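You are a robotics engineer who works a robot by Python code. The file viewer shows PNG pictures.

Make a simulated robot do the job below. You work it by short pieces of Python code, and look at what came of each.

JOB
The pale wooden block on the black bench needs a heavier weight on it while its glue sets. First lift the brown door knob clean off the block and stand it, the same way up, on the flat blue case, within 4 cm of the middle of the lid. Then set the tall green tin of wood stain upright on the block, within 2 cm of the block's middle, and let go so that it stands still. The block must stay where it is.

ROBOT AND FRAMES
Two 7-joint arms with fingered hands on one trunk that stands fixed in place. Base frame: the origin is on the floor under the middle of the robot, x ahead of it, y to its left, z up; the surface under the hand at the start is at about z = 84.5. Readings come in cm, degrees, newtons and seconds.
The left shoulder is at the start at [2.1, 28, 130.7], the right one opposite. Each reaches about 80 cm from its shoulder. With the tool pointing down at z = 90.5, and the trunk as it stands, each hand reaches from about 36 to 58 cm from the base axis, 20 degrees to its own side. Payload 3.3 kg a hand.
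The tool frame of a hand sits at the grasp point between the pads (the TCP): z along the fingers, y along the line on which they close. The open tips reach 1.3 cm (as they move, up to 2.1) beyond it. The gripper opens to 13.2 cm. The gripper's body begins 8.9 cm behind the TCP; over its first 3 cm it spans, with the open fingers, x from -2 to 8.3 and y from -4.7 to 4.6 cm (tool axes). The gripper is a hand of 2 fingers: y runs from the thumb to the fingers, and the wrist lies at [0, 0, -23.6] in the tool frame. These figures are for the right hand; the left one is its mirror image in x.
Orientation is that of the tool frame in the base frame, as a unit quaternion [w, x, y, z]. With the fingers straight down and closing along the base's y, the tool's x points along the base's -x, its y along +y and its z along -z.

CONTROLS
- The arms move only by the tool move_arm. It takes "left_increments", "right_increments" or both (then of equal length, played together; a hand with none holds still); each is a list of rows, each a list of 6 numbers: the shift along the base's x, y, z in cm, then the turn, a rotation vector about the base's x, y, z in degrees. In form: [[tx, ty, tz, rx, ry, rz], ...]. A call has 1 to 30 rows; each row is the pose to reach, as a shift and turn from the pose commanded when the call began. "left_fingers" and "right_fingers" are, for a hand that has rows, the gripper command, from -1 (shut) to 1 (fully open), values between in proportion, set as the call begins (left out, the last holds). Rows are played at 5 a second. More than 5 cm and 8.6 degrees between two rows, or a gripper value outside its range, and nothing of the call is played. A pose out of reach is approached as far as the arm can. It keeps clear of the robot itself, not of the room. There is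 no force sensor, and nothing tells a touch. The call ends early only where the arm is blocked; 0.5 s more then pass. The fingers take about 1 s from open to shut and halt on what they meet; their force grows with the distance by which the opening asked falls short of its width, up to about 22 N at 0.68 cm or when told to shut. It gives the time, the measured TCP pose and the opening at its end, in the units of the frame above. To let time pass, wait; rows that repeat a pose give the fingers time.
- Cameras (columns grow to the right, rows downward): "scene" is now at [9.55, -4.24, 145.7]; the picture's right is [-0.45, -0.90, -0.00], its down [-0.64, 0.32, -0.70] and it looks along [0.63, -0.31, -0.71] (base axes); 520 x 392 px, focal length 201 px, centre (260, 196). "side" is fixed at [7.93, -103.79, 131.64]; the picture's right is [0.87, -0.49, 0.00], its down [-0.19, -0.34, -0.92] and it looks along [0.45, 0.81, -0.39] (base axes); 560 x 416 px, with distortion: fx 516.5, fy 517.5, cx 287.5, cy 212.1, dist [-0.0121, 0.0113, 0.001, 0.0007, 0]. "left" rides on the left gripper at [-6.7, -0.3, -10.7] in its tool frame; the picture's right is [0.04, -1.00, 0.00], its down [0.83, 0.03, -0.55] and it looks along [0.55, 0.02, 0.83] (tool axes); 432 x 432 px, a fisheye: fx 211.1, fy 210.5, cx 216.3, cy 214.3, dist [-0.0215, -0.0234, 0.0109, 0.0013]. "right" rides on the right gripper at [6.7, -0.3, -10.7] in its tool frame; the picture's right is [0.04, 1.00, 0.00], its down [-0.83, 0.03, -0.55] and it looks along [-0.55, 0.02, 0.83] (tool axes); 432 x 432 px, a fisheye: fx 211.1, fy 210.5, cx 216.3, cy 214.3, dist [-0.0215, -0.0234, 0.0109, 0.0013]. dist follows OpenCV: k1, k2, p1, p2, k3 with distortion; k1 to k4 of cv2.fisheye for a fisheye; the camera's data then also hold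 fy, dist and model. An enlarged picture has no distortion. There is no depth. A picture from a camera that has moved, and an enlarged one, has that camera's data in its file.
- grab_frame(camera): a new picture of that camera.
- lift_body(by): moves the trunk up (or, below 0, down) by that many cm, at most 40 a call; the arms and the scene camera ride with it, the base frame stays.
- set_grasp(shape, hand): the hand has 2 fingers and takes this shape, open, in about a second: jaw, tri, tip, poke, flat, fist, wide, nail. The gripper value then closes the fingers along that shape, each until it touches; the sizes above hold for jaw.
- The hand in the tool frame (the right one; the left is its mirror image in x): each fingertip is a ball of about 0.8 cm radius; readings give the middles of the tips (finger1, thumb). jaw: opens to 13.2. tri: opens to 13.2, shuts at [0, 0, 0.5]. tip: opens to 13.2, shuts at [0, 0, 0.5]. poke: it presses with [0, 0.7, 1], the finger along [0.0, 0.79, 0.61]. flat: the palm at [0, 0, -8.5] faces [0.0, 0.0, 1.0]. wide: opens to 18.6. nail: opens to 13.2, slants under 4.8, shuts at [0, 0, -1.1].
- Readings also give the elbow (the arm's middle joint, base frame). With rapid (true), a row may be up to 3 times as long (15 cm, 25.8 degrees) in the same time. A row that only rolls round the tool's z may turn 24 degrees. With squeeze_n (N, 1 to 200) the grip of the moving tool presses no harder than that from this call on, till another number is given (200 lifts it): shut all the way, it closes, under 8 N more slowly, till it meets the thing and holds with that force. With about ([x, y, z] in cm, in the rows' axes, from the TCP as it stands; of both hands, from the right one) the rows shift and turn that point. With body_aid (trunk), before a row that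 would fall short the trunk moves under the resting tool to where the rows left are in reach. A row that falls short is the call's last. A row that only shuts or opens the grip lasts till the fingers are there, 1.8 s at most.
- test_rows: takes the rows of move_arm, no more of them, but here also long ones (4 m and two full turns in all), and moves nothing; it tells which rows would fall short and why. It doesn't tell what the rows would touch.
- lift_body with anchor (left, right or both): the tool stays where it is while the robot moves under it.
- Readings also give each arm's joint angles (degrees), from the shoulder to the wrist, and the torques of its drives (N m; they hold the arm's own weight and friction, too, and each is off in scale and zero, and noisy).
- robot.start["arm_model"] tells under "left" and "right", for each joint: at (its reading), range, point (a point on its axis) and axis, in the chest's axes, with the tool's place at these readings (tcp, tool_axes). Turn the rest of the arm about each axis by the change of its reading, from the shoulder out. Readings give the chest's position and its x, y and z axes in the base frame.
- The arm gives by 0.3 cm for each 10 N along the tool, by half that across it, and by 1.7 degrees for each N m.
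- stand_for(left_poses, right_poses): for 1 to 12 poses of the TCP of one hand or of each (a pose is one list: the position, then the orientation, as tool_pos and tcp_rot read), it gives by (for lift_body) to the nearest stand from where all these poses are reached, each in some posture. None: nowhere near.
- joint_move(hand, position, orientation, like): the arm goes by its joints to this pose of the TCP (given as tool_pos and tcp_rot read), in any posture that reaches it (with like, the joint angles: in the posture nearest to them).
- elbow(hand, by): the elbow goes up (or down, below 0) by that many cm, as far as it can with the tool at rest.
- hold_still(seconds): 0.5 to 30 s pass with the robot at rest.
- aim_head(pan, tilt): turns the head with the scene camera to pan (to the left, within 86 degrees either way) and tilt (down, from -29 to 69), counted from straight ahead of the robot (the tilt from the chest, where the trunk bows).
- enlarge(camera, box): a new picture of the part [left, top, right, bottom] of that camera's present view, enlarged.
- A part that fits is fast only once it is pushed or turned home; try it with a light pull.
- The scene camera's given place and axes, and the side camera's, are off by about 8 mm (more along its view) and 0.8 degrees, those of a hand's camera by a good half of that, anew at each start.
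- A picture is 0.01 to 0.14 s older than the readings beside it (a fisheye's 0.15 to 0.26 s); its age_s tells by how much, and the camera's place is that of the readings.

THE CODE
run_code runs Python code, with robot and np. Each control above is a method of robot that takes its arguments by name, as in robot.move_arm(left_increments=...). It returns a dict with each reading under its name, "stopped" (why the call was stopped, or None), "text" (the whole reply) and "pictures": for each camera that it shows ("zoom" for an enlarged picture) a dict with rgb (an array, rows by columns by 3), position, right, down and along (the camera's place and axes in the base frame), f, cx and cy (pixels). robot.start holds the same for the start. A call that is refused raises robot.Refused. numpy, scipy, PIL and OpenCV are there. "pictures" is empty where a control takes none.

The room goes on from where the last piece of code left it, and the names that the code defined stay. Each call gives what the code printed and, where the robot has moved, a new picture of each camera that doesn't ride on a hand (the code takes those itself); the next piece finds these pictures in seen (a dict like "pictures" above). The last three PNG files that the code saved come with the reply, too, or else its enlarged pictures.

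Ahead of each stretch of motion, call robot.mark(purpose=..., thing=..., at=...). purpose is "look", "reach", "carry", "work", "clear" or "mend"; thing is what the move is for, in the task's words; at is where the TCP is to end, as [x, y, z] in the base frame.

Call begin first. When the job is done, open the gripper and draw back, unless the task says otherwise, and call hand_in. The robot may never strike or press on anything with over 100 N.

Request:
begin()

```text
The code runs in /workdir/runs/start0.
clock: 0.0
left_tool_pos: [28.28, -3.07, 115.43]
left_tcp_rot: [0.0, 0.0, 1.0, 0.001]
left_finger_gap: 13.17
left_shape: jaw
left_fingertips: [[0.09, 7.43, 0.55], [-0.02, -7.52, 0.49]]
left_joint angles: [126.6, -14.0, -93.4, 88.5, -77.5, 35.3, -74.6]
left_joint torques: [7.82, 3.61, 3.32, -2.65, 0.16, -0.03, -0.1]
left_elbow: [24.09, 18.12, 146.93]
right_tool_pos: [33.83, -38.77, 115.21]
right_tcp_rot: [-0.001, -0.001, 1.0, 0.001]
right_finger_gap: 13.17
right_shape: jaw
right_fingertips: [[-0.04, 7.37, 0.52], [-0.01, -7.34, 0.54]]
right_joint angles: [-25.2, 137.0, 30.1, 113.9, -66.5, 35.1, 54.4]
right_joint torques: [9.48, 7.77, 4.14, -1.7, 0.0, 0.06, -0.03]
right_elbow: [13.75, -46.63, 149.73]
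trunk travel left (down, up): [-58.8, 17.3]
chest position: [0.48, -0.28, 130.74]
chest axes: [[1.0, 0.0002, -0.0091], [-0.0002, 1.0, 0.0021], [0.0091, -0.0021, 1.0]]
head pan, tilt: [-26.5, 45.4]
at 0 s; pictures: scene, side
```

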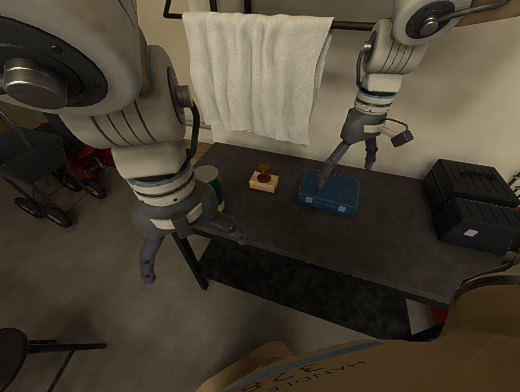

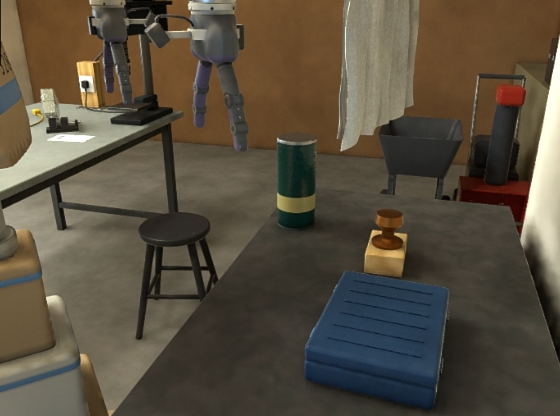

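```python
from PIL import Image
import json
S=robot.start
print(S.keys())
for k,v in S['pictures'].items():
    print(k,{a:(b if a!='rgb' else b.shape) for a,b in v.items()})
print(S['arm_model'])
def save(p,name,scale=1):
    im=Image.fromarray(p['rgb'])
    if scale!=1: im=im.resize((im.width*scale,im.height*scale),Image.LANCZOS)
    im.save(name)
z1=robot.enlarge(camera='scene',box=[180,140,300,230])['pictures']['zoom']
z2=robot.enlarge(camera='side',box=[340,190,440,290])['pictures']['zoom']
z3=robot.enlarge(camera='side',box=[240,120,360,240])['pictures']['zoom']
for z in (z1,z2,z3): print({a:(b if a!='rgb' else b.shape) for a,b in z.items()})
save(z1,'z1.png');save(z2,'z2.png');save(z3,'z3.png')
```

```text
dict_keys(['stopped', 'text', 'clock', 'left_tool_pos', 'left_tcp_rot', 'left_finger_gap', 'left_shape', 'left_fingertips', 'left_joint angles', 'left_joint torques', 'left_elbow', 'right_tool_pos', 'right_tcp_rot', 'right_finger_gap', 'right_shape', 'right_fingertips', 'right_joint angles', 'right_joint torques', 'right_elbow', 'trunk travel left (down, up)', 'chest position', 'chest axes', 'head pan, tilt', 'pictures', 'arm_model'])
scene {'position': array([  9.55,  -4.24, 145.7 ]), 'right': array([-4.458e-01, -8.951e-01, -5.000e-04]), 'down': array([-0.639 ,  0.3186, -0.7001]), 'along': array([ 0.6268, -0.3118, -0.7141]), 'f': 201.3, 'cx': 260.0, 'cy': 196.0, 'age_s': 0.051, 'rgb': (392, 520, 3)}
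right {'position': array([ 27.12, -38.99, 126.12]), 'right': array([-0.042 ,  0.9991,  0.001 ]), 'down': array([0.8328, 0.0344, 0.5525]), 'along': array([ 0.552 ,  0.024 , -0.8335]), 'f': 211.1, 'cx': 216.3, 'cy': 214.3, 'fy': 210.5, 'dist': array([-0.0215, -0.0234,  0.0109,  0.0013]), 'model': 'fisheye', 'age_s': 0.209, 'rgb': (432, 432, 3)}
left {'position': array([ 35.04,  -3.24, 126.19]), 'right': array([-4.180e-02, -9.991e-01, -4.000e-04]), 'down': array([-0.8324,  0.0346,  0.5532]), 'along': array([-0.5527,  0.0235, -0.833 ]), 'f': 211.1, 'cx': 216.3, 'cy': 214.3, 'fy': 210.5, 'dist': array([-0.0215, -0.0234,  0.0109,  0.0013]), 'model': 'fisheye', 'age_s': 0.193, 'rgb': (432, 432, 3)}
side {'position': array([   7.93, -103.79,  131.64]), 'right': array([ 0.8728, -0.488 ,  0.    ]), 'down': array([-0.1883, -0.3368, -0.9226]), 'along': array([ 0.4502,  0.8053, -0.3858]), 'f': 516.5, 'cx': 287.5, 'cy': 212.1, 'fy': 517.5, 'dist': array([-0.0121,  0.0113,  0.001 ,  0.0007,  0.    ]), 'model': 'radial', 'age_s': 0.069, 'rgb': (416, 560, 3)}
{'left': {'at': [126.63, -13.99, -93.4, 88.54, -77.54, 35.27, -74.56], 'range': [[-66.0, 170.0], [-23.0, 147.0], [-147.0, 147.0], [2.0, 144.0], [-84.0, 84.0], [-115.0, 115.0], [-172.0, 172.0]], 'point': [[1.6, 21.69, 0.05], [1.6, 28.29, 0.04], [8.39, 26.19, 5.12], [23.78, 18.55, 16.44], [23.26, -1.37, 14.63], [27.26, -2.47, 8.9], [27.32, -2.49, 3.4]], 'axis': [[0.0, -1.0, 0.0021], [-0.599, 0.0017, 0.8007], [-0.777, 0.2405, -0.5818], [0.6095, 0.056, -0.7908], [-0.7807, 0.2158, -0.5864], [0.2661, 0.964, 0.0004], [-0.0108, 0.0025, 0.9999]], 'slides': [False, False, False, False, False, False, False], 'tcp': [27.52, -2.53, -14.74], 'tool_axes': [[-0.9999, -0.0002, -0.0108], [-0.0002, 1.0, -0.0025], [0.0108, -0.0025, -0.9999]]}, 'right':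 {'at': [-25.2, 136.96, 30.13, 113.88, -66.49, 35.11, 54.36], 'range': [[-66.0, 170.0], [-23.0, 147.0], [-147.0, 147.0], [2.0, 144.0], [-84.0, 84.0], [-115.0, 115.0], [-172.0, 172.0]], 'point': [[1.6, -21.15, 0.14], [1.6, -27.75, 0.15], [4.3, -33.7, 5.95], [13.23, -46.55, 19.32], [29.43, -35.79, 14.63], [32.81, -38.18, 8.89], [32.87, -38.19, 3.39]], 'axis': [[0.0, -1.0, 0.0021], [-0.9061, 0.0009, 0.4231], [0.3092, -0.6811, 0.6637], [-0.2051, 0.6337, 0.7459], [0.6587, -0.4743, 0.5841], [0.5821, 0.8131, 0.004], [0.0113, -0.0032, -0.9999]], 'slides': [False, False, False, False, False, False, False], 'tcp': [33.08, -38.25, -14.74], 'tool_axes': [[-0.9999, -0.0008, -0.0113], [-0.0007, 1.0, -0.0032], [0.0113, -0.0032, -0.9999]]}}
{'position': array([  9.55,  -4.24, 145.7 ]), 'right': array([-4.458e-01, -8.951e-01, -5.000e-04]), 'down': array([-0.639 ,  0.3186, -0.7001]), 'along': array([ 0.6268, -0.3118, -0.7141]), 'f': 872.5, 'cx': 346.7, 'cy': 243.7, 'age_s': 0.051, 'rgb': (392, 520, 3)}
{'position': array([   7.93, -103.79,  131.64]), 'right': array([ 0.8728, -0.488 ,  0.    ]), 'down': array([-0.1883, -0.3368, -0.9226]), 'along': array([ 0.4502,  0.8053, -0.3858]), 'f': 2140.6, 'cx': -145.0, 'cy': 91.4, 'age_s': 0.069, 'rgb': (414, 560, 3)}
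{'position': array([   7.93, -103.79,  131.64]), 'right': array([ 0.8728, -0.488 ,  0.    ]), 'down': array([-0.1883, -0.3368, -0.9226]), 'along': array([ 0.4502,  0.8053, -0.3858]), 'f': 1782.8, 'cx': 236.7, 'cy': 317.5, 'age_s': 0.069, 'rgb': (414, 560, 3)}
at 0 s; pictures: z1.png, z2.png, z3.png
```

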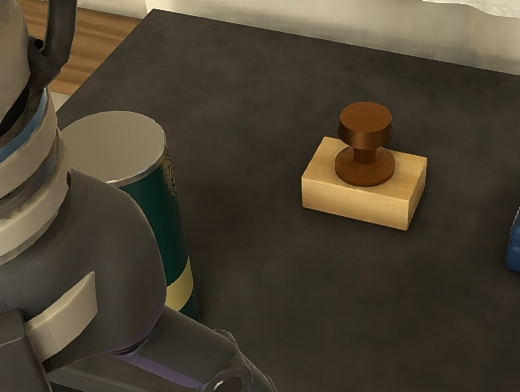

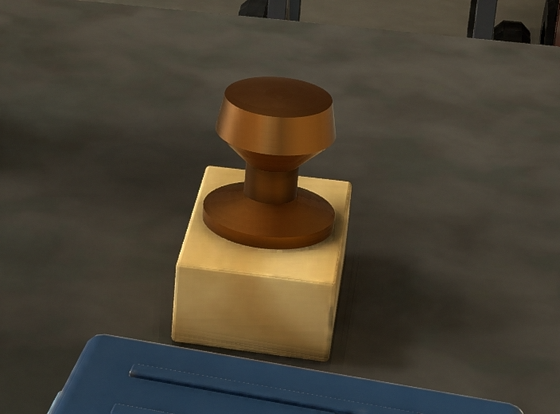

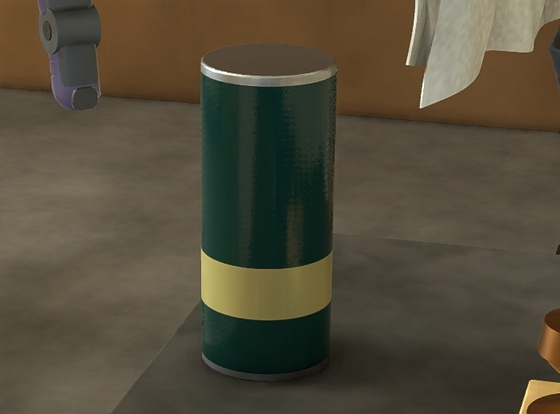

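```python
z4=robot.enlarge(camera='scene',box=[285,155,375,223])['pictures']['zoom']
z5=robot.enlarge(camera='side',box=[285,250,475,416])['pictures']['zoom']
save(z4,'z4.png',2);save(z5,'z5.png',2)
pr=S['pictures']['right']; pl=S['pictures']['left']
Image.fromarray(np.hstack([pl['rgb'],pr['rgb']])).resize((1728,864),Image.LANCZOS).save('h.png')
for z in (z4,z5): print({a:(b if a!='rgb' else b.shape) for a,b in z.items()})
```

```text
{'position': array([  9.55,  -4.24, 145.7 ]), 'right': array([-4.458e-01, -8.951e-01, -5.000e-04]), 'down': array([-0.639 ,  0.3186, -0.7001]), 'along': array([ 0.6268, -0.3118, -0.7141]), 'f': 1160.7, 'cx': -143.5, 'cy': 236.4, 'age_s': 0.051, 'rgb': (392, 520, 3)}
{'position': array([   7.93, -103.79,  131.64]), 'right': array([ 0.8728, -0.488 ,  0.    ]), 'down': array([-0.1883, -0.3368, -0.9226]), 'along': array([ 0.4502,  0.8053, -0.3858]), 'f': 1287.9, 'cx': 49.1, 'cy': -94.3, 'age_s': 0.069, 'rgb': (414, 560, 3)}
at 0 s; pictures: z4.png, z5.png, h.png
```

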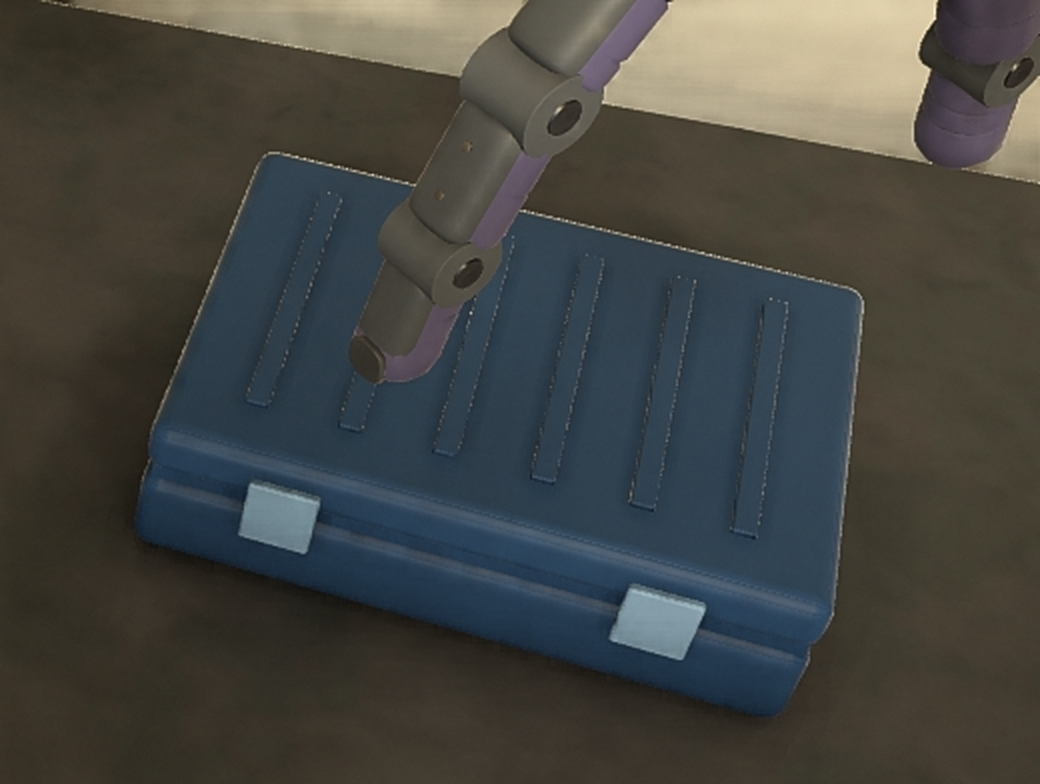

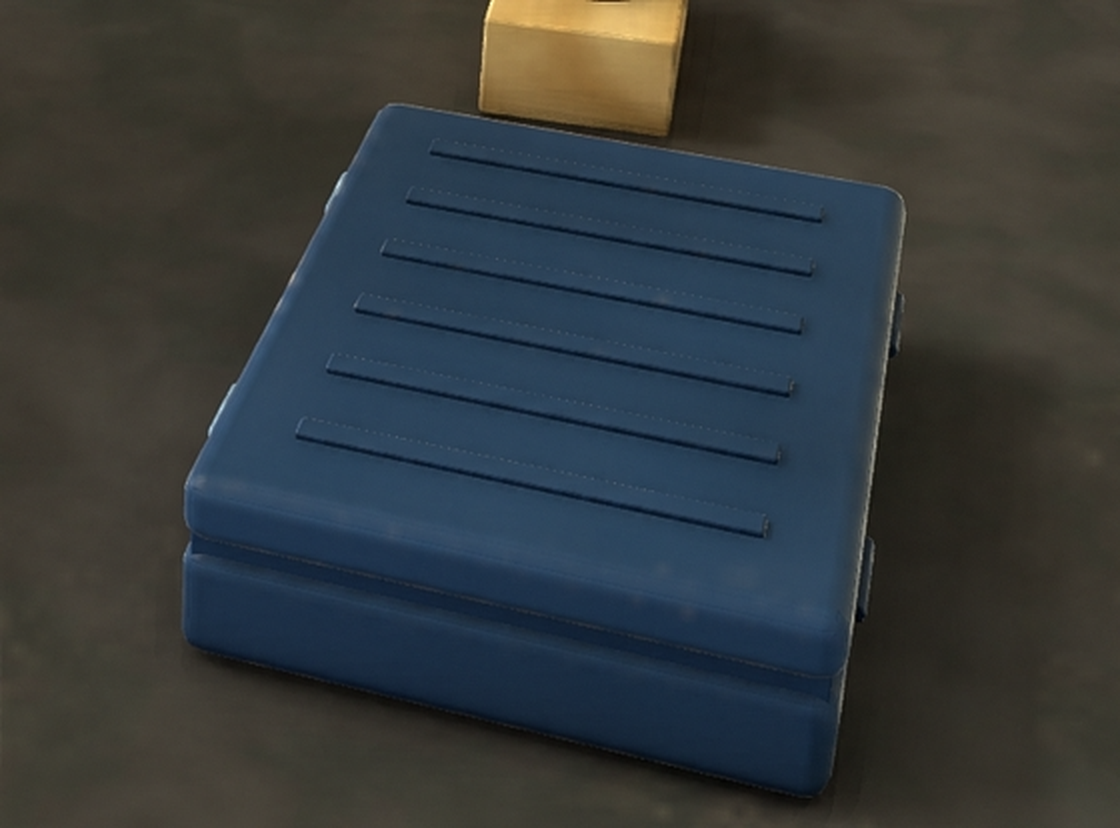

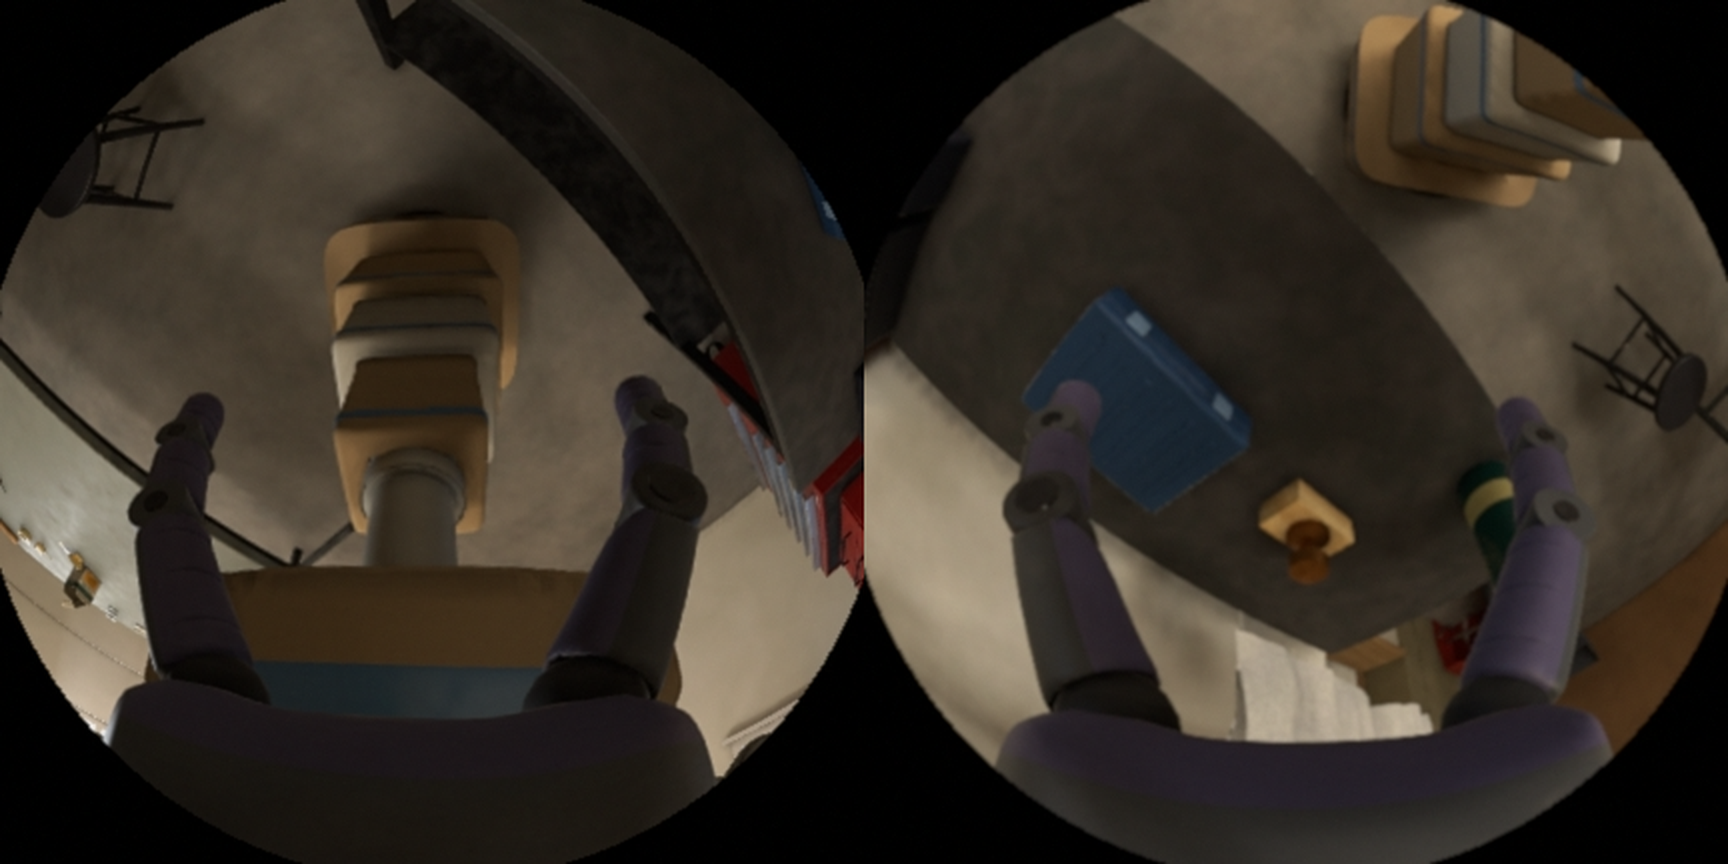

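```python
import cv2
def ray(p,u,v):
    f=p['f'];fy=p.get('fy',f)
    x=(u-p['cx'])/f;y=(v-p['cy'])/fy
    if p.get('model')=='fisheye':
        K=np.array([[f,0,p['cx']],[0,fy,p['cy']],[0,0,1.]])
        x,y=cv2.fisheye.undistortPoints(np.array([[[u,v]]],float),K,np.array(p['dist'],float))[0,0]
    elif p.get('model')=='radial':
        K=np.array([[f,0,p['cx']],[0,fy,p['cy']],[0,0,1.]])
        x,y=cv2.undistortPoints(np.array([[[u,v]]],float),K,np.array(p['dist'],float))[0,0]
    d=x*p['right']+y*p['down']+p['along']
    return np.array(p['position'],float),d/np.linalg.norm(d)
def tri(*obs):
    A=np.zeros((3,3));b=np.zeros(3);R=[ray(*o) for o in obs]
    for o,d in R:
        M=np.eye(3)-np.outer(d,d);A+=M;b+=M@o
    X=np.linalg.solve(A,b)
    return X.round(2),[round(float(np.linalg.norm(np.cross(X-o,d))),2) for o,d in R]
def onz(p,u,v,z):
    o,d=ray(p,u,v);return (o+d*(z-o[2])/d[2]).round(2)
def proj(p,X):
    X=np.array(X,float)-p['position'];c=np.array([X@p['right'],X@p['down'],X@p['along']])
    f=p['f'];fy=p.get('fy',f)
    K=np.array([[f,0,p['cx']],[0,fy,p['cy']],[0,0,1.]])
    if p.get('model')=='fisheye':
        return cv2.fisheye.projectPoints(c.reshape(1,1,3),np.zeros(3),np.zeros(3),K,np.array(p['dist'],float))[0][0,0]
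    if p.get('model')=='radial':
        return cv2.projectPoints(c.reshape(1,1,3),np.zeros(3),np.zeros(3),K,np.array(p['dist'],float))[0][0,0]
    return np.array([p['cx']+f*c[0]/c[2],p['cy']+fy*c[1]/c[2]])
print('block')
for a,b in [((325,137),(351,181)),((427,158),(337,283)),((409,203),(176,265)),((302,177),(207,167)),((406,230),(172,342))]:
    print(tri((z1,*a),(z2,*b)))
print('knob top',tri((z1,365,116),(z2,278,97)))
print('tin top',tri((z1,112,146),(z3,269,61)))
print('case ribs')
for a,b in [((258,402),(432,146)),((330,194),(824,212)),((745,533),(299,427)),((776,300),(768,524))]:
    print(tri((z4,a[0]/2,a[1]/2),(z5,b[0]/2,b[1]/2)))
r1=robot.enlarge(camera='right',box=[180,230,260,310])['pictures']['zoom']
r2=robot.enlarge(camera='right',box=[70,135,210,275])['pictures']['zoom']
r3=robot.enlarge(camera='right',box=[270,215,360,305])['pictures']['zoom']
save(r1,'r1.png',2);save(r2,'r2.png',2);save(r3,'r3.png',2)
print({a:(b if a!='rgb' else b.shape) for a,b in r1.items()})
```

```text
block
(array([ 74.45, -34.08,  88.26]), [0.36, 0.36])
(array([ 66.78, -41.9 ,  88.28]), [0.33, 0.33])
(array([ 61.8 , -37.02,  88.21]), [0.34, 0.34])
(array([ 69.62, -29.28,  88.25]), [0.47, 0.47])
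(array([ 61.94, -37.  ,  84.34]), [0.41, 0.41])
knob top (array([ 68.28, -35.5 ,  94.54]), [0.48, 0.48])
tin top (array([ 62.3, -11.1, 104.2]), [0.42, 0.42])
case ribs
(array([ 52.4 , -46.51,  90.36]), [0.33, 0.33])
(array([ 60.44, -55.58,  90.39]), [0.34, 0.34])
(array([ 40.37, -57.01,  90.45]), [0.23, 0.23])
(array([ 48.4 , -66.12,  90.52]), [0.27, 0.27])
{'position': array([ 27.12, -38.99, 126.12]), 'right': array([-0.042 ,  0.9991,  0.001 ]), 'down': array([0.8328, 0.0344, 0.5525]), 'along': array([ 0.552 ,  0.024 , -0.8335]), 'f': 1013.3, 'cx': 195.8, 'cy': -75.8, 'age_s': 0.209, 'rgb': (432, 432, 3)}
at 0 s; pictures: r1.png, r2.png, r3.png
```

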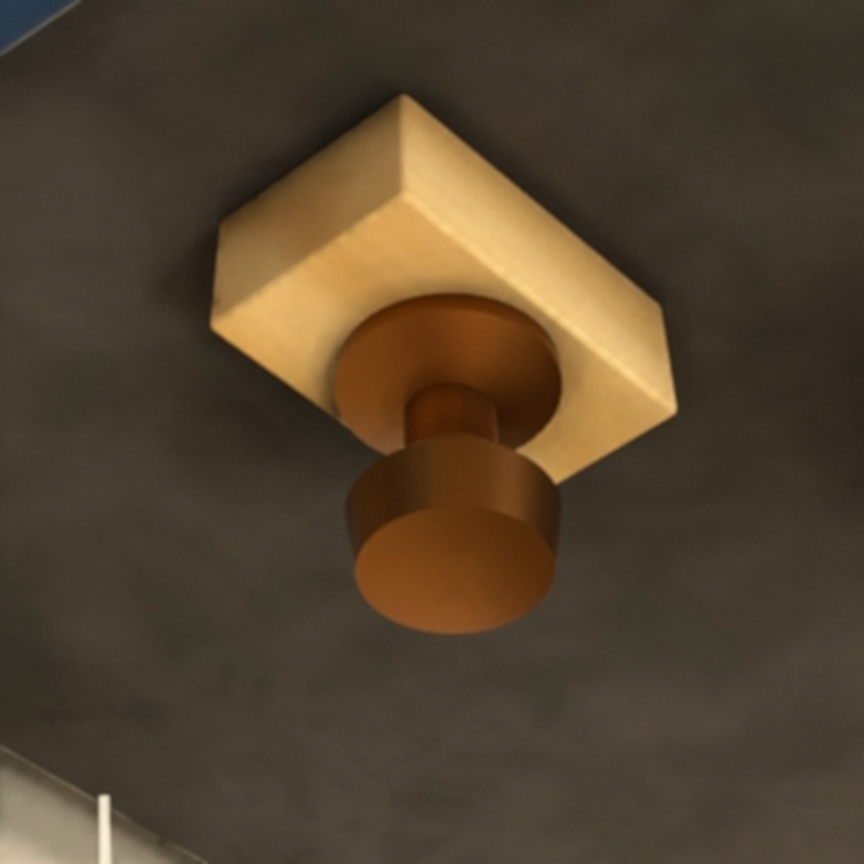

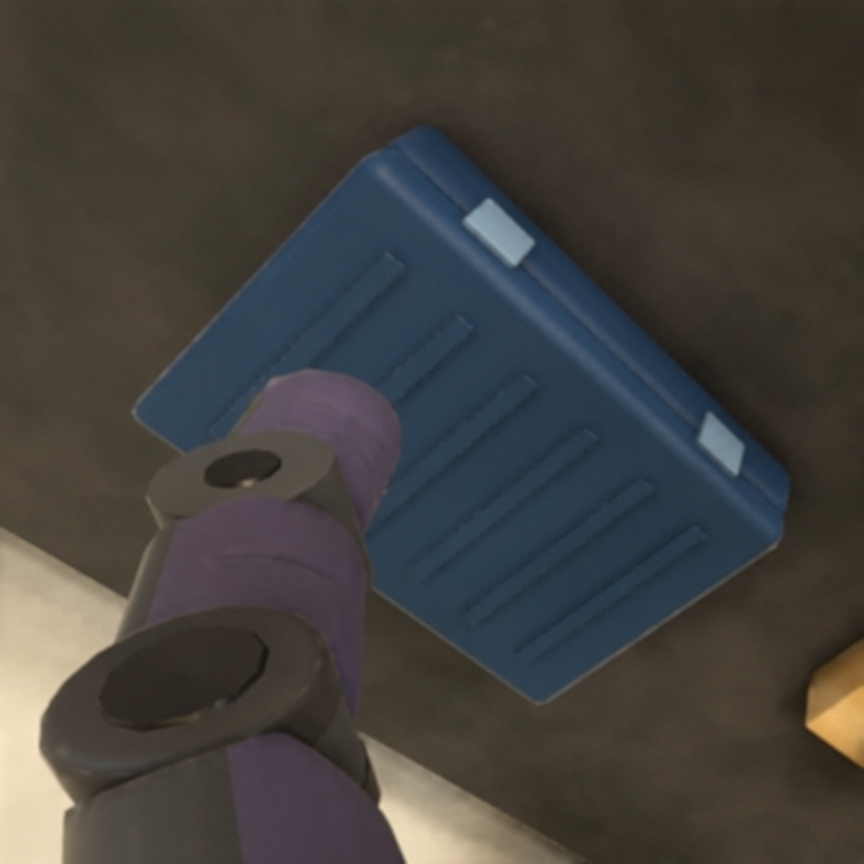

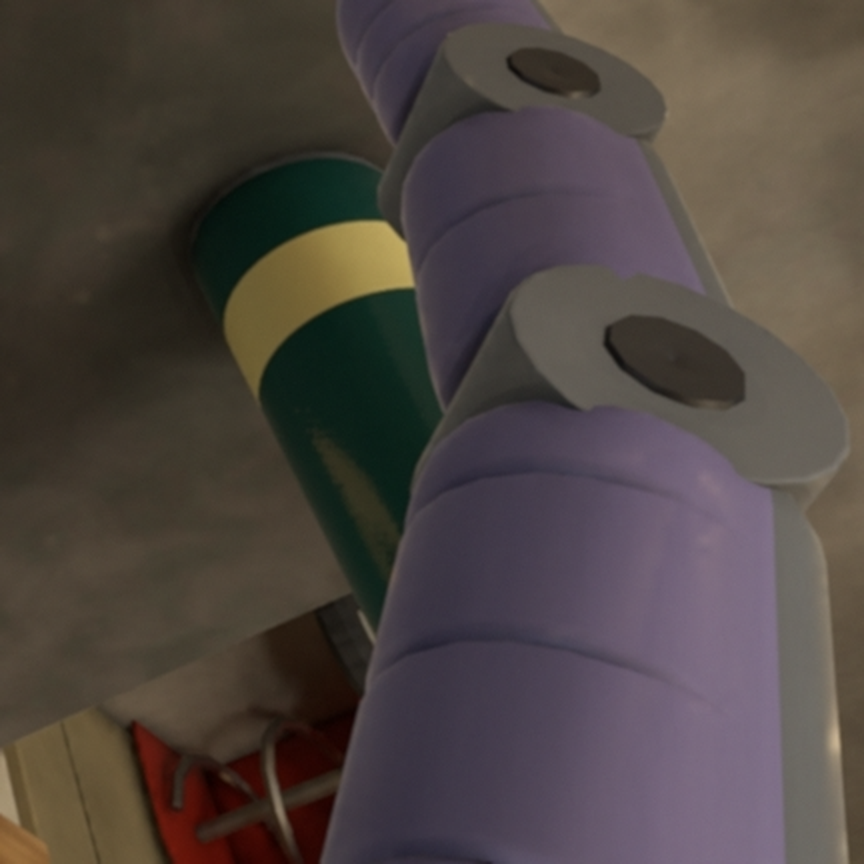

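```python
t1=robot.enlarge(camera='scene',box=[150,0,370,166])['pictures']['zoom']
t2=robot.enlarge(camera='side',box=[270,0,490,164])['pictures']['zoom']
t3=robot.enlarge(camera='right',box=[170,280,310,400])['pictures']['zoom']
save(t1,'t1.png',2);save(t2,'t2.png',2);save(t3,'t3.png',2)
for a,b,c in [((427,158),(337,283),(211,326)),((409,203),(176,265),(404,191)),((302,177),(207,167),(677,410)),((406,230),(172,342),(404,94)),((365,116),(278,97),(455,570))]:
    print(tri((z1,*a),(z2,*b),(r1,c[0]/2,c[1]/2)))
```

```text
(array([ 66.9 , -41.94,  88.42]), [0.15, 0.51, 0.37])
(array([ 61.95, -37.07,  88.34]), [0.14, 0.53, 0.4])
(array([ 69.73, -29.32,  88.37]), [0.3, 0.64, 0.34])
(array([ 62.09, -37.05,  84.45]), [0.22, 0.61, 0.39])
(array([ 68.38, -35.58,  94.68]), [0.31, 0.66, 0.36])
at 0 s; pictures: t1.png, t2.png, t3.png
```

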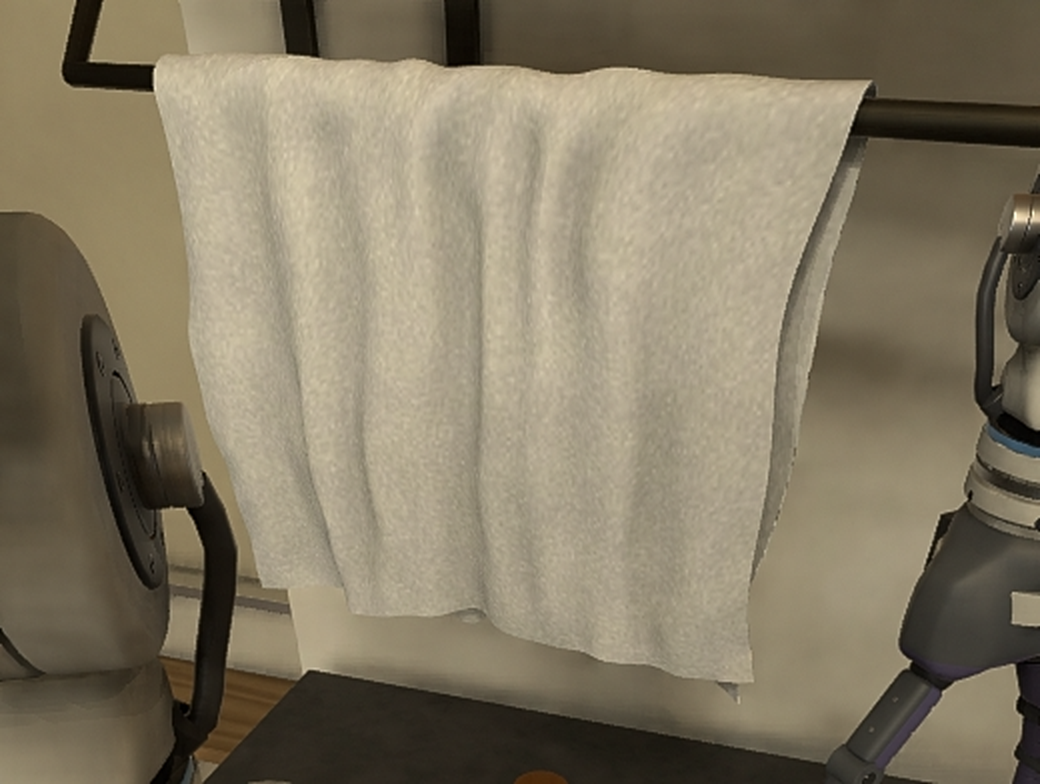

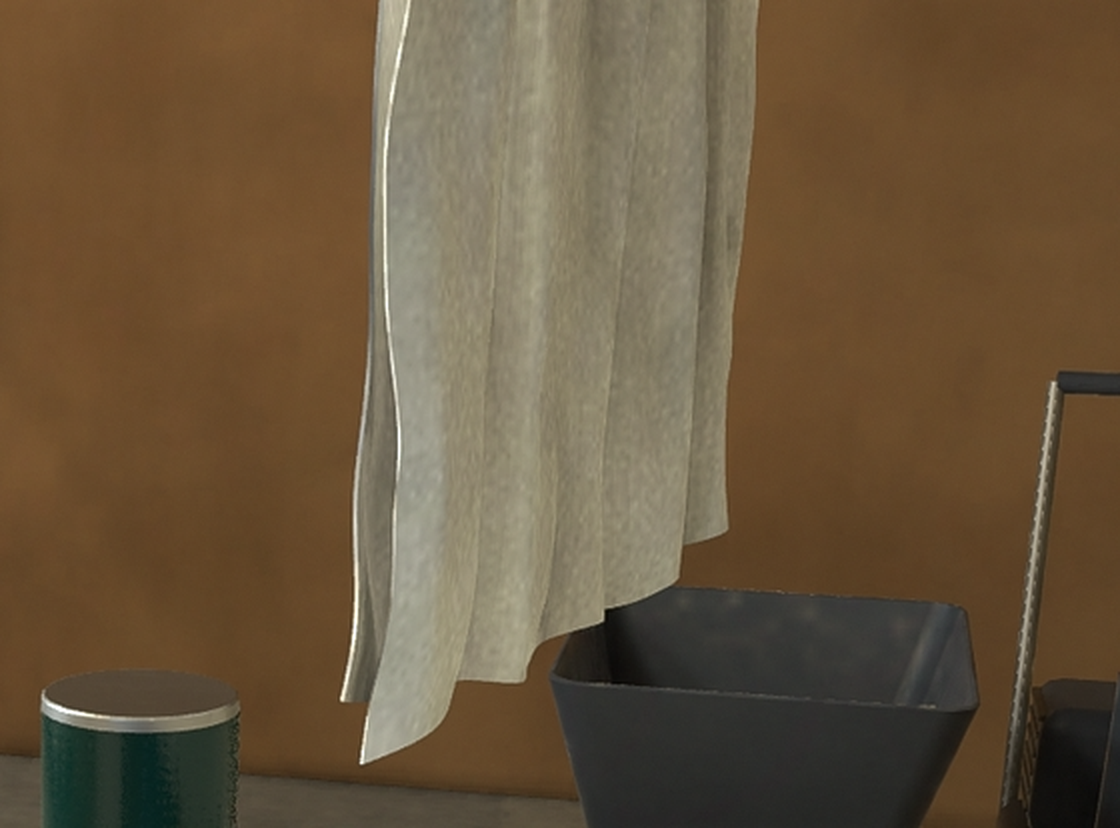

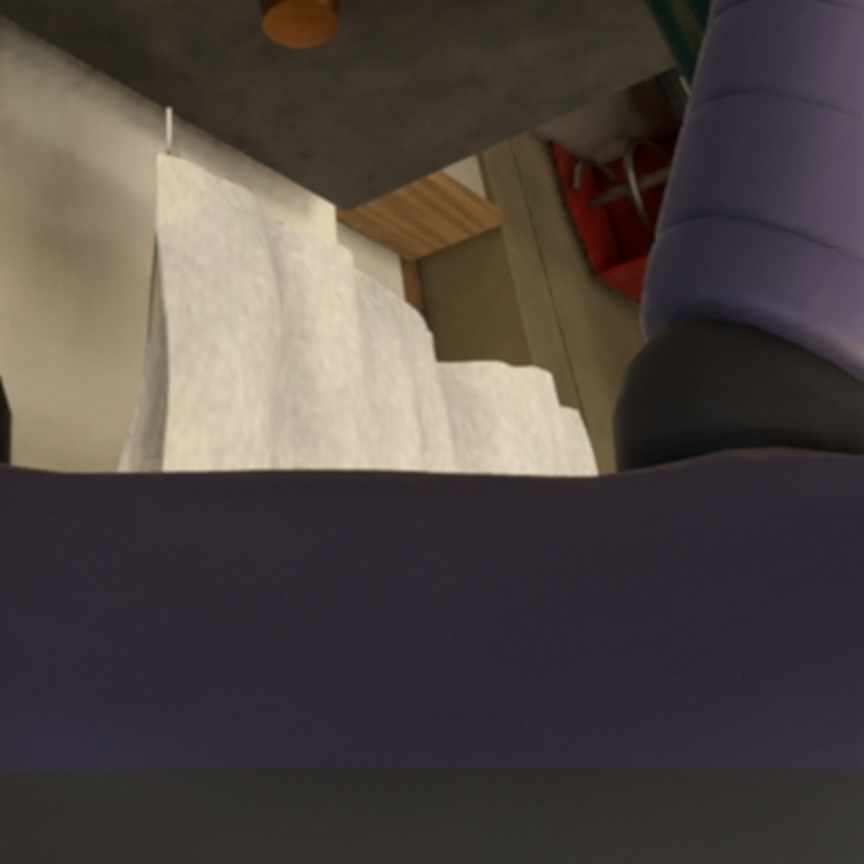

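```python
h=lambda p,u,v:(p,u/2,v/2)
print('front corner',tri(h(t1,752,681),h(t2,342,700),h(t3,158,154)))
print('back corner',tri(h(t1,738,700),h(t2,362,764),h(t3,168,108)))
print('far corner',tri(h(t1,263,586),h(t3,578,408)))
print('fold',tri(h(t1,352,612),h(t3,545,368)))
for uv in [(263,586),(352,612),(470,620),(550,645),(650,665)]:
    print(uv,onz(*h(t1,*uv),112),onz(*h(t1,*uv),110))
for uv in [(445,720),(525,682),(603,622),(680,578),(728,530)]:
    print(uv,onz(*h(t2,*uv),112),onz(*h(t2,*uv),110))
sc=S['pictures']['scene'];sd=S['pictures']['side']
print('bench', [onz(sc,*uv,84.5) for uv in [(214,142),(420,178),(176,222),(450,303),(250,240)]])
print('bench side', [onz(sd,*uv,84.5) for uv in [(115,410),(275,213),(510,205),(320,192)]])
print('toolbox', [onz(sc,*uv,84.5) for uv in [(440,240),(424,182)]])
```

```text
front corner (array([ 51.35, -41.8 , 112.59]), [0.32, 0.64, 0.33])
back corner (array([ 52.25, -41.76, 110.54]), [0.44, 0.7, 0.27])
far corner (array([ 84.67, -18.36, 109.85]), [0.11, 0.11])
fold (array([ 75.51, -22.85, 110.81]), [0.1, 0.1])
(263, 586) [ 80.4  -17.58 112.  ] [ 84.61 -18.37 110.  ]
(352, 612) [ 73.46 -22.29 112.  ] [ 77.25 -23.36 110.  ]
(470, 620) [ 68.5  -29.54 112.  ] [ 72.   -31.04 110.  ]
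(550, 645) [ 62.75 -33.06 112.  ] [ 65.91 -34.77 110.  ]
(650, 665) [ 57.36 -37.88 112.  ] [ 60.19 -39.88 110.  ]
(445, 720) [ 52.43 -44.98 112.  ] [ 56.96 -38.99 110.  ]
(525, 682) [ 57.18 -42.58 112.  ] [ 62.2  -36.35 110.  ]
(603, 622) [ 64.45 -37.44 112.  ] [ 70.2  -30.68 110.  ]
(680, 578) [ 71.32 -33.35 112.  ] [ 77.77 -26.18 110.  ]
(728, 530) [ 78.86 -27.46 112.  ] [ 86.08 -19.68 110.  ]
bench [array([114.24, -26.66,  84.5 ]), array([  40.49, -102.98,   84.5 ]), array([65.12,  3.59, 84.5 ]), array([  2.02, -59.84,  84.5 ]), array([ 45.49, -18.19,  84.5 ])]
bench side [array([ 13.4 , -50.23,  84.5 ]), array([60.1 , -4.43, 84.5 ]), array([112.74, -28.01,  84.5 ]), array([76.96,  2.31, 84.5 ])]
toolbox [array([ 15.79, -77.78,  84.5 ]), array([  37.86, -101.97,   84.5 ])]
at 0 s; pictures: none, as the robot has not moved
```

```python
from scipy.spatial.transform import Rotation as Rot, Slerp
R0=np.array([[-1,0,0],[0,1,0],[0,0,-1.]])
def Rt(tilt,yaw):
    # tilt: degrees below level; yaw about base z; camera underneath
    return Rot.from_euler('z',yaw,degrees=True).as_matrix()@Rot.from_euler('y',-(90-tilt),degrees=True).as_matrix()@R0
def quat(R):
    q=Rot.from_matrix(R).as_quat();return [float(q[3]),float(q[0]),float(q[1]),float(q[2])]
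def qR(q): return Rot.from_quat([q[1],q[2],q[3],q[0]]).as_matrix()
print(Rt(25,0).round(2))
poses=[([68.4,-35.6,93.2],25,-20),([50.4,-56.3,95.4],25,-40),([62.3,-11.1,98],12,5),([68.3,-35.6,102.5],12,-20)]
print(robot.stand_for(right_poses=[list(p)+quat(Rt(t,y)) for p,t,y in poses])['text'])
AM=S['arm_model']['right']
def fk(q,cp,ca):
    T=np.eye(4);pts=[]
    for i in range(7):
        a=np.array(AM['axis'][i]);a=a/np.linalg.norm(a);p=np.array(AM['point'][i])
        pts.append((T@np.r_[p,1])[:3])
        R=Rot.from_rotvec(a*np.radians(q[i]-AM['at'][i])).as_matrix()
        M=np.eye(4);M[:3,:3]=R;M[:3,3]=p-R@p;T=T@M
    tcp=(T@np.r_[AM['tcp'],1])[:3];R=T[:3,:3]@np.array(AM['tool_axes']).T
    C=np.array(ca).T
    return C@tcp+cp,C@R,np.array(pts)@C.T+cp
cp=np.array(S['chest position']);ca=np.array(S['chest axes'])
print(fk(AM['at'],cp,ca))
for e in (2,15,30,60,90,120,144):
    q=list(AM['at']);q[3]=e;P=fk(q,cp,ca)[2];print(e,np.linalg.norm(P[5]-P[1]).round(1))
for p,t,y in poses:
    w=np.array(p)-23.6*Rt(t,y)[:,2]
    print(w.round(1),[np.linalg.norm(w-np.array([2.1,-28,130.7+d])).round(1) for d in (0,-8,-12,-16,-20)])
```

```text
[[-0.42  0.    0.91]
 [ 0.    1.    0.  ]
 [-0.91  0.   -0.42]]
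by: -20.0
(array([ 33.433516, -38.49243 , 115.618647]), array([[-1.00000267e+00, -9.29120000e-04,  2.20155000e-03],
       [-9.76250000e-04,  1.00000658e+00, -1.09795000e-03],
       [-2.20259000e-03, -1.09363000e-03, -1.00000955e+00]]), array([[  2.085504, -21.429974, 130.821025],
       [  2.086915, -28.029995, 130.817165],
       [  4.840885, -33.991635, 136.5801  ],
       [ 13.895122, -46.867926, 149.841852],
       [ 30.050291, -36.094837, 145.027028],
       [ 33.378535, -38.472107, 139.251251],
       [ 33.388487, -38.470545, 133.750684]]))
2 52.2
15 52.5
30 51.9
60 48.2
90 41.4
120 32.0
144 23.2
[ 48.3 -28.3 103.2] [np.float64(53.8), np.float64(50.2), np.float64(48.7), np.float64(47.6), np.float64(46.8)]
[ 34.  -42.6 105.4] [np.float64(43.3), np.float64(39.1), np.float64(37.5), np.float64(36.3), np.float64(35.5)]
[ 39.3 -13.1 102.9] [np.float64(48.8), np.float64(44.7), np.float64(43.1), np.float64(41.8), np.float64(40.8)]
[ 46.6 -27.7 107.4] [np.float64(50.2), np.float64(47.1), np.float64(45.9), np.float64(45.1), np.float64(44.6)]
at 0 s; pictures: scene, side
```

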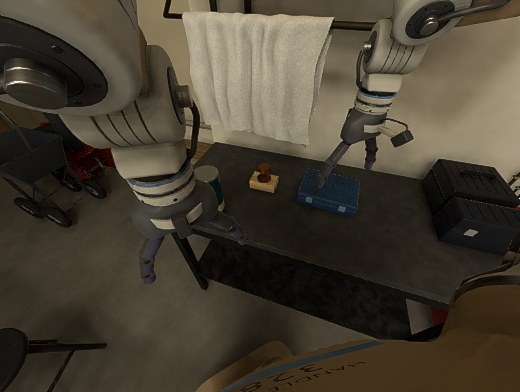

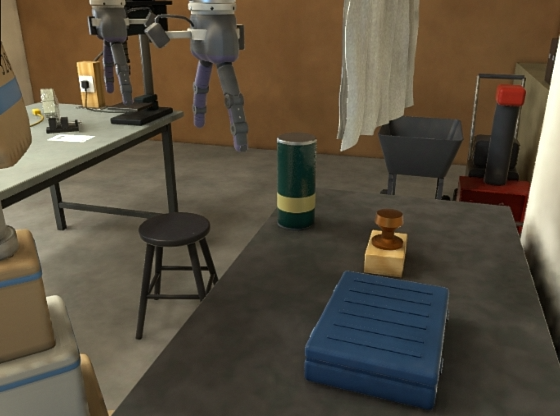

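```python
from scipy.optimize import least_squares
lo=np.array([r[0] for r in AM['range']]);hi=np.array([r[1] for r in AM['range']])
def ik(p,R,q0,cp,ca,w=0.01):
    def res(q):
        t,Rr,_=fk(q,cp,ca)
        return np.r_[t-p,30*Rot.from_matrix(Rr@R.T).as_rotvec(),w*(q-q0)]
    s=least_squares(res,np.clip(q0,lo+3.1,hi-3.1),bounds=(lo+3,hi-3))
    return s.x,np.linalg.norm(s.fun[:6])
def path(p0,R_0,way,step=3.0,rstep=6.0):
    out=[];p=np.array(p0,float);R=R_0
    for p1,R1 in way:
        p1=np.array(p1,float);rv=Rot.from_matrix(R1@R.T).as_rotvec()
        n=int(np.ceil(max(np.linalg.norm(p1-p)/step,np.degrees(np.linalg.norm(rv))/rstep,1)))
        for i in range(1,n+1): out.append((p+(p1-p)*i/n,Rot.from_rotvec(rv*i/n).as_matrix()@R))
        p,R=p1,R1
    return out
for dz in (-20,):
    c=cp+[0,0,dz];q=np.array(AM['at'])
    way=[([58,-31.8,98],Rt(25,-20)),([68.4,-35.6,93.2],Rt(25,-20)),([68.4,-35.6,98],Rt(25,-20)),([50.4,-56.3,96],Rt(25,-40)),([43,-50,100],Rt(25,-40)),([48,-13,100],Rt(12,5)),([62.3,-11.1,98],Rt(12,5)),([68.3,-35.6,102.5],Rt(12,-20))]
    for i,(p,R) in enumerate(path(np.array([33.83,-38.77,115.21+dz]),R0,way,5,8)):
        q,e=ik(p,R,q,c,ca)
        if i%2==0: print(p.round(1),q.round(0),round(e,2),fk(q,c,ca)[2][3].round(0))
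```

```text
[ 36.5 -38.   95.5] [-26. 137.  32. 115. -63.  28.  60.] 0.0 [ 14. -47. 130.]
[ 41.9 -36.4  96.1] [-29. 139.  35. 118. -59.  12.  71.] 0.0 [ 15. -46. 130.]
[ 47.3 -34.9  96.8] [-34. 144.  37. 120. -56.  -6.  83.] 0.01 [ 18. -44. 130.]
[ 52.6 -33.3  97.4] [-52. 144.  55. 116. -70. -28.  90.] 0.03 [ 23. -43. 125.]
[ 58.  -31.8  98. ] [-63. 144.  61. 110. -68. -48.  88.] 2.21 [ 25. -43. 121.]
[ 64.9 -34.3  94.8] [-63. 144.  48.  96. -40. -43.  69.] 3.71 [ 25. -43. 120.]
[ 68.4 -35.6  98. ] [-63. 144.  51.  88. -38. -37.  61.] 3.97 [ 25. -43. 120.]
[ 62.4 -42.5  97.3] [-63. 143.  50.  92. -52. -43.  75.] 0.01 [ 25. -44. 120.]
[ 56.4 -49.4  96.7] [-59. 132.  47. 103. -59. -49.  81.] 0.0 [ 21. -48. 120.]
[ 50.4 -56.3  96. ] [-53. 119.  43. 110. -62. -54.  80.] 0.0 [ 16. -53. 119.]
[ 45.5 -52.1  98.7] [-41. 133.  31. 128. -81. -48. 116.] 0.04 [ 18. -48. 125.]
[ 43.6 -45.4 100. ] [-36. 144.  28. 140. -81. -45. 131.] 1.57 [ 18. -44. 129.]
[ 44.9 -36.1 100. ] [-42. 144.  40. 141. -81. -49. 125.] 4.04 [ 20. -44. 128.]
[ 46.1 -26.9 100. ] [-52. 144.  54. 141. -81. -57. 116.] 5.57 [ 23. -43. 125.]
[ 47.4 -17.6 100. ] [-63. 144.  38. 141.  23. -87.  17.] 3.44 [ 25. -44. 120.]
[ 52.8 -12.4  99.3] [-63. 144.  50. 130. -10. -69.  42.] 5.76 [ 25. -43. 120.]
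[ 62.3 -11.1  98. ] [-63. 144.  51. 114. -10. -51.  40.] 9.2 [ 25. -43. 120.]
[ 64.3 -19.3  99.5] [-63. 144.  51. 109. -18. -54.  47.] 6.27 [ 25. -43. 120.]
[ 66.3 -27.4 101. ] [-63. 144.  51. 101. -26. -54.  54.] 4.16 [ 25. -43. 120.]
[ 68.3 -35.6 102.5] [-63. 144.  50.  91. -32. -51.  58.] 2.94 [ 25. -43. 120.]
at 0 s; pictures: none, as the robot has not moved
```

```python
def rows(p0,R_0,poses):
    return [list(map(float,np.r_[np.array(p)-p0,np.degrees(Rot.from_matrix(R@R_0.T).as_rotvec())])) for p,R in poses]
p0=np.array(S['right_tool_pos']);Rs=qR(S['right_tcp_rot'])
P=path(p0,Rs,[([56,-31,98],Rt(22,-20))],4,7)
print(robot.test_rows(right_increments=rows(p0,Rs,P))['text'])
P=path(p0,Rs,[([56,-31,98],Rt(22,-20)),([62,-33,98],Rt(22,-20)),([52,-53,98],Rt(22,-40)),([45,-45,100],Rt(22,-30)),([50,-13,100],Rt(12,5)),([62,-11,98],Rt(12,5))],6,12)
print(len(P),robot.test_rows(right_increments=rows(p0,Rs,P))['text'])
rng=np.random.default_rng(0)
c=cp+[0,0,-14]
sols=[]
for k in range(60):
    q,e=ik(np.array([56,-31,98]),Rt(22,-20),rng.uniform(lo,hi),c,ca,0.001)
    if e<0.05: sols.append(q)
for q in sorted(sols,key=lambda q:q[1]): print(q.round(0),fk(q,c,ca)[2][3].round(0))
```

```text
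right hand would fall short: row 8, 9, 10, 11 (row 8: joint 1, 2 at its end (1 is at the shoulder); short by 1.0 cm and 2.0 degrees; another posture of the arm reaches the last pose; with body_aid the robot looks for a place from which the rows are in reach)
right fingertips at the last pose, as now bent (base frame): [[58.8, -24.0, 98.0], [53.7, -37.9, 98.0]]
23 right hand would fall short: row 5, 6, 7, 8, 9, 10, 11, 12, 13, 14, 15, 16, 17, 18, 19, 20, 21, 22, 23 (row 5: joint 1, 2 at its end (1 is at the shoulder); short by 4.2 cm and 10.0 degrees; another posture of the arm reaches the last pose; with body_aid the robot looks for a place from which the rows are in reach)
right fingertips at the last pose, as now bent (base frame): [[61.7, -3.4, 98.1], [63.0, -18.2, 98.1]]
[  25.  -20.   -6.  111.   61.  -47. -146.] [ 16. -18.  93.]
[  26.  -16.  -10.  111.   65.  -48. -143.] [ 17. -20.  93.]
[  26.  -15.  -11.  111.   66.  -49. -143.] [ 17. -20.  93.]
[  27.   -7.  -19.  110.   72.  -52. -138.] [ 17. -23.  92.]
[ 117.   11. -144.  110.  -70.  -51.  126.] [ 29. -32. 128.]
[ 109.   20. -128.  109.  -81.  -58.  118.] [ 29. -36. 124.]
[ 53.  32. -43. 109. -81. -90.  48.] [ 24. -42. 103.]
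[ 53.  32. -43. 109. -81. -90.  48.] [ 24. -42. 103.]
[ 53.  33. -44. 110. -76. -89.  45.] [ 23. -42. 103.]
[ 53.  37. -48. 112. -60. -88.  33.] [ 23. -44. 103.]
[ 53.  37. -49. 112. -58. -88.  32.] [ 23. -44. 103.]
[ 53.  40. -52. 113. -47. -88.  24.] [ 22. -45. 104.]
[ 53.  40. -54. 113. -43. -88.  21.] [ 22. -45. 104.]
[ 54.  42. -57. 114. -32. -87.  14.] [ 22. -46. 104.]
[ 66.  42. -92. 113.  50. -88. -40.] [ 23. -46. 107.]
[ 54.  43. -59. 114. -27. -87.  11.] [ 22. -46. 104.]
[ 55.  43. -60. 114. -23. -87.   8.] [ 22. -46. 105.]
[ 55.  43. -62. 114. -20. -87.   6.] [ 22. -46. 105.]
[ 55.  44. -64. 114. -16. -87.   3.] [ 21. -46. 105.]
[ 55.  44. -64. 114. -15. -87.   3.] [ 21. -46. 105.]
[ 63.  44. -84. 114.  31. -87. -27.] [ 22. -46. 107.]
[ 59.  45. -74. 115.   9. -87. -13.] [ 22. -47. 106.]
[ 60.  45. -76. 114.  13. -87. -16.] [ 22. -47. 106.]
at 0 s; pictures: scene, side
```

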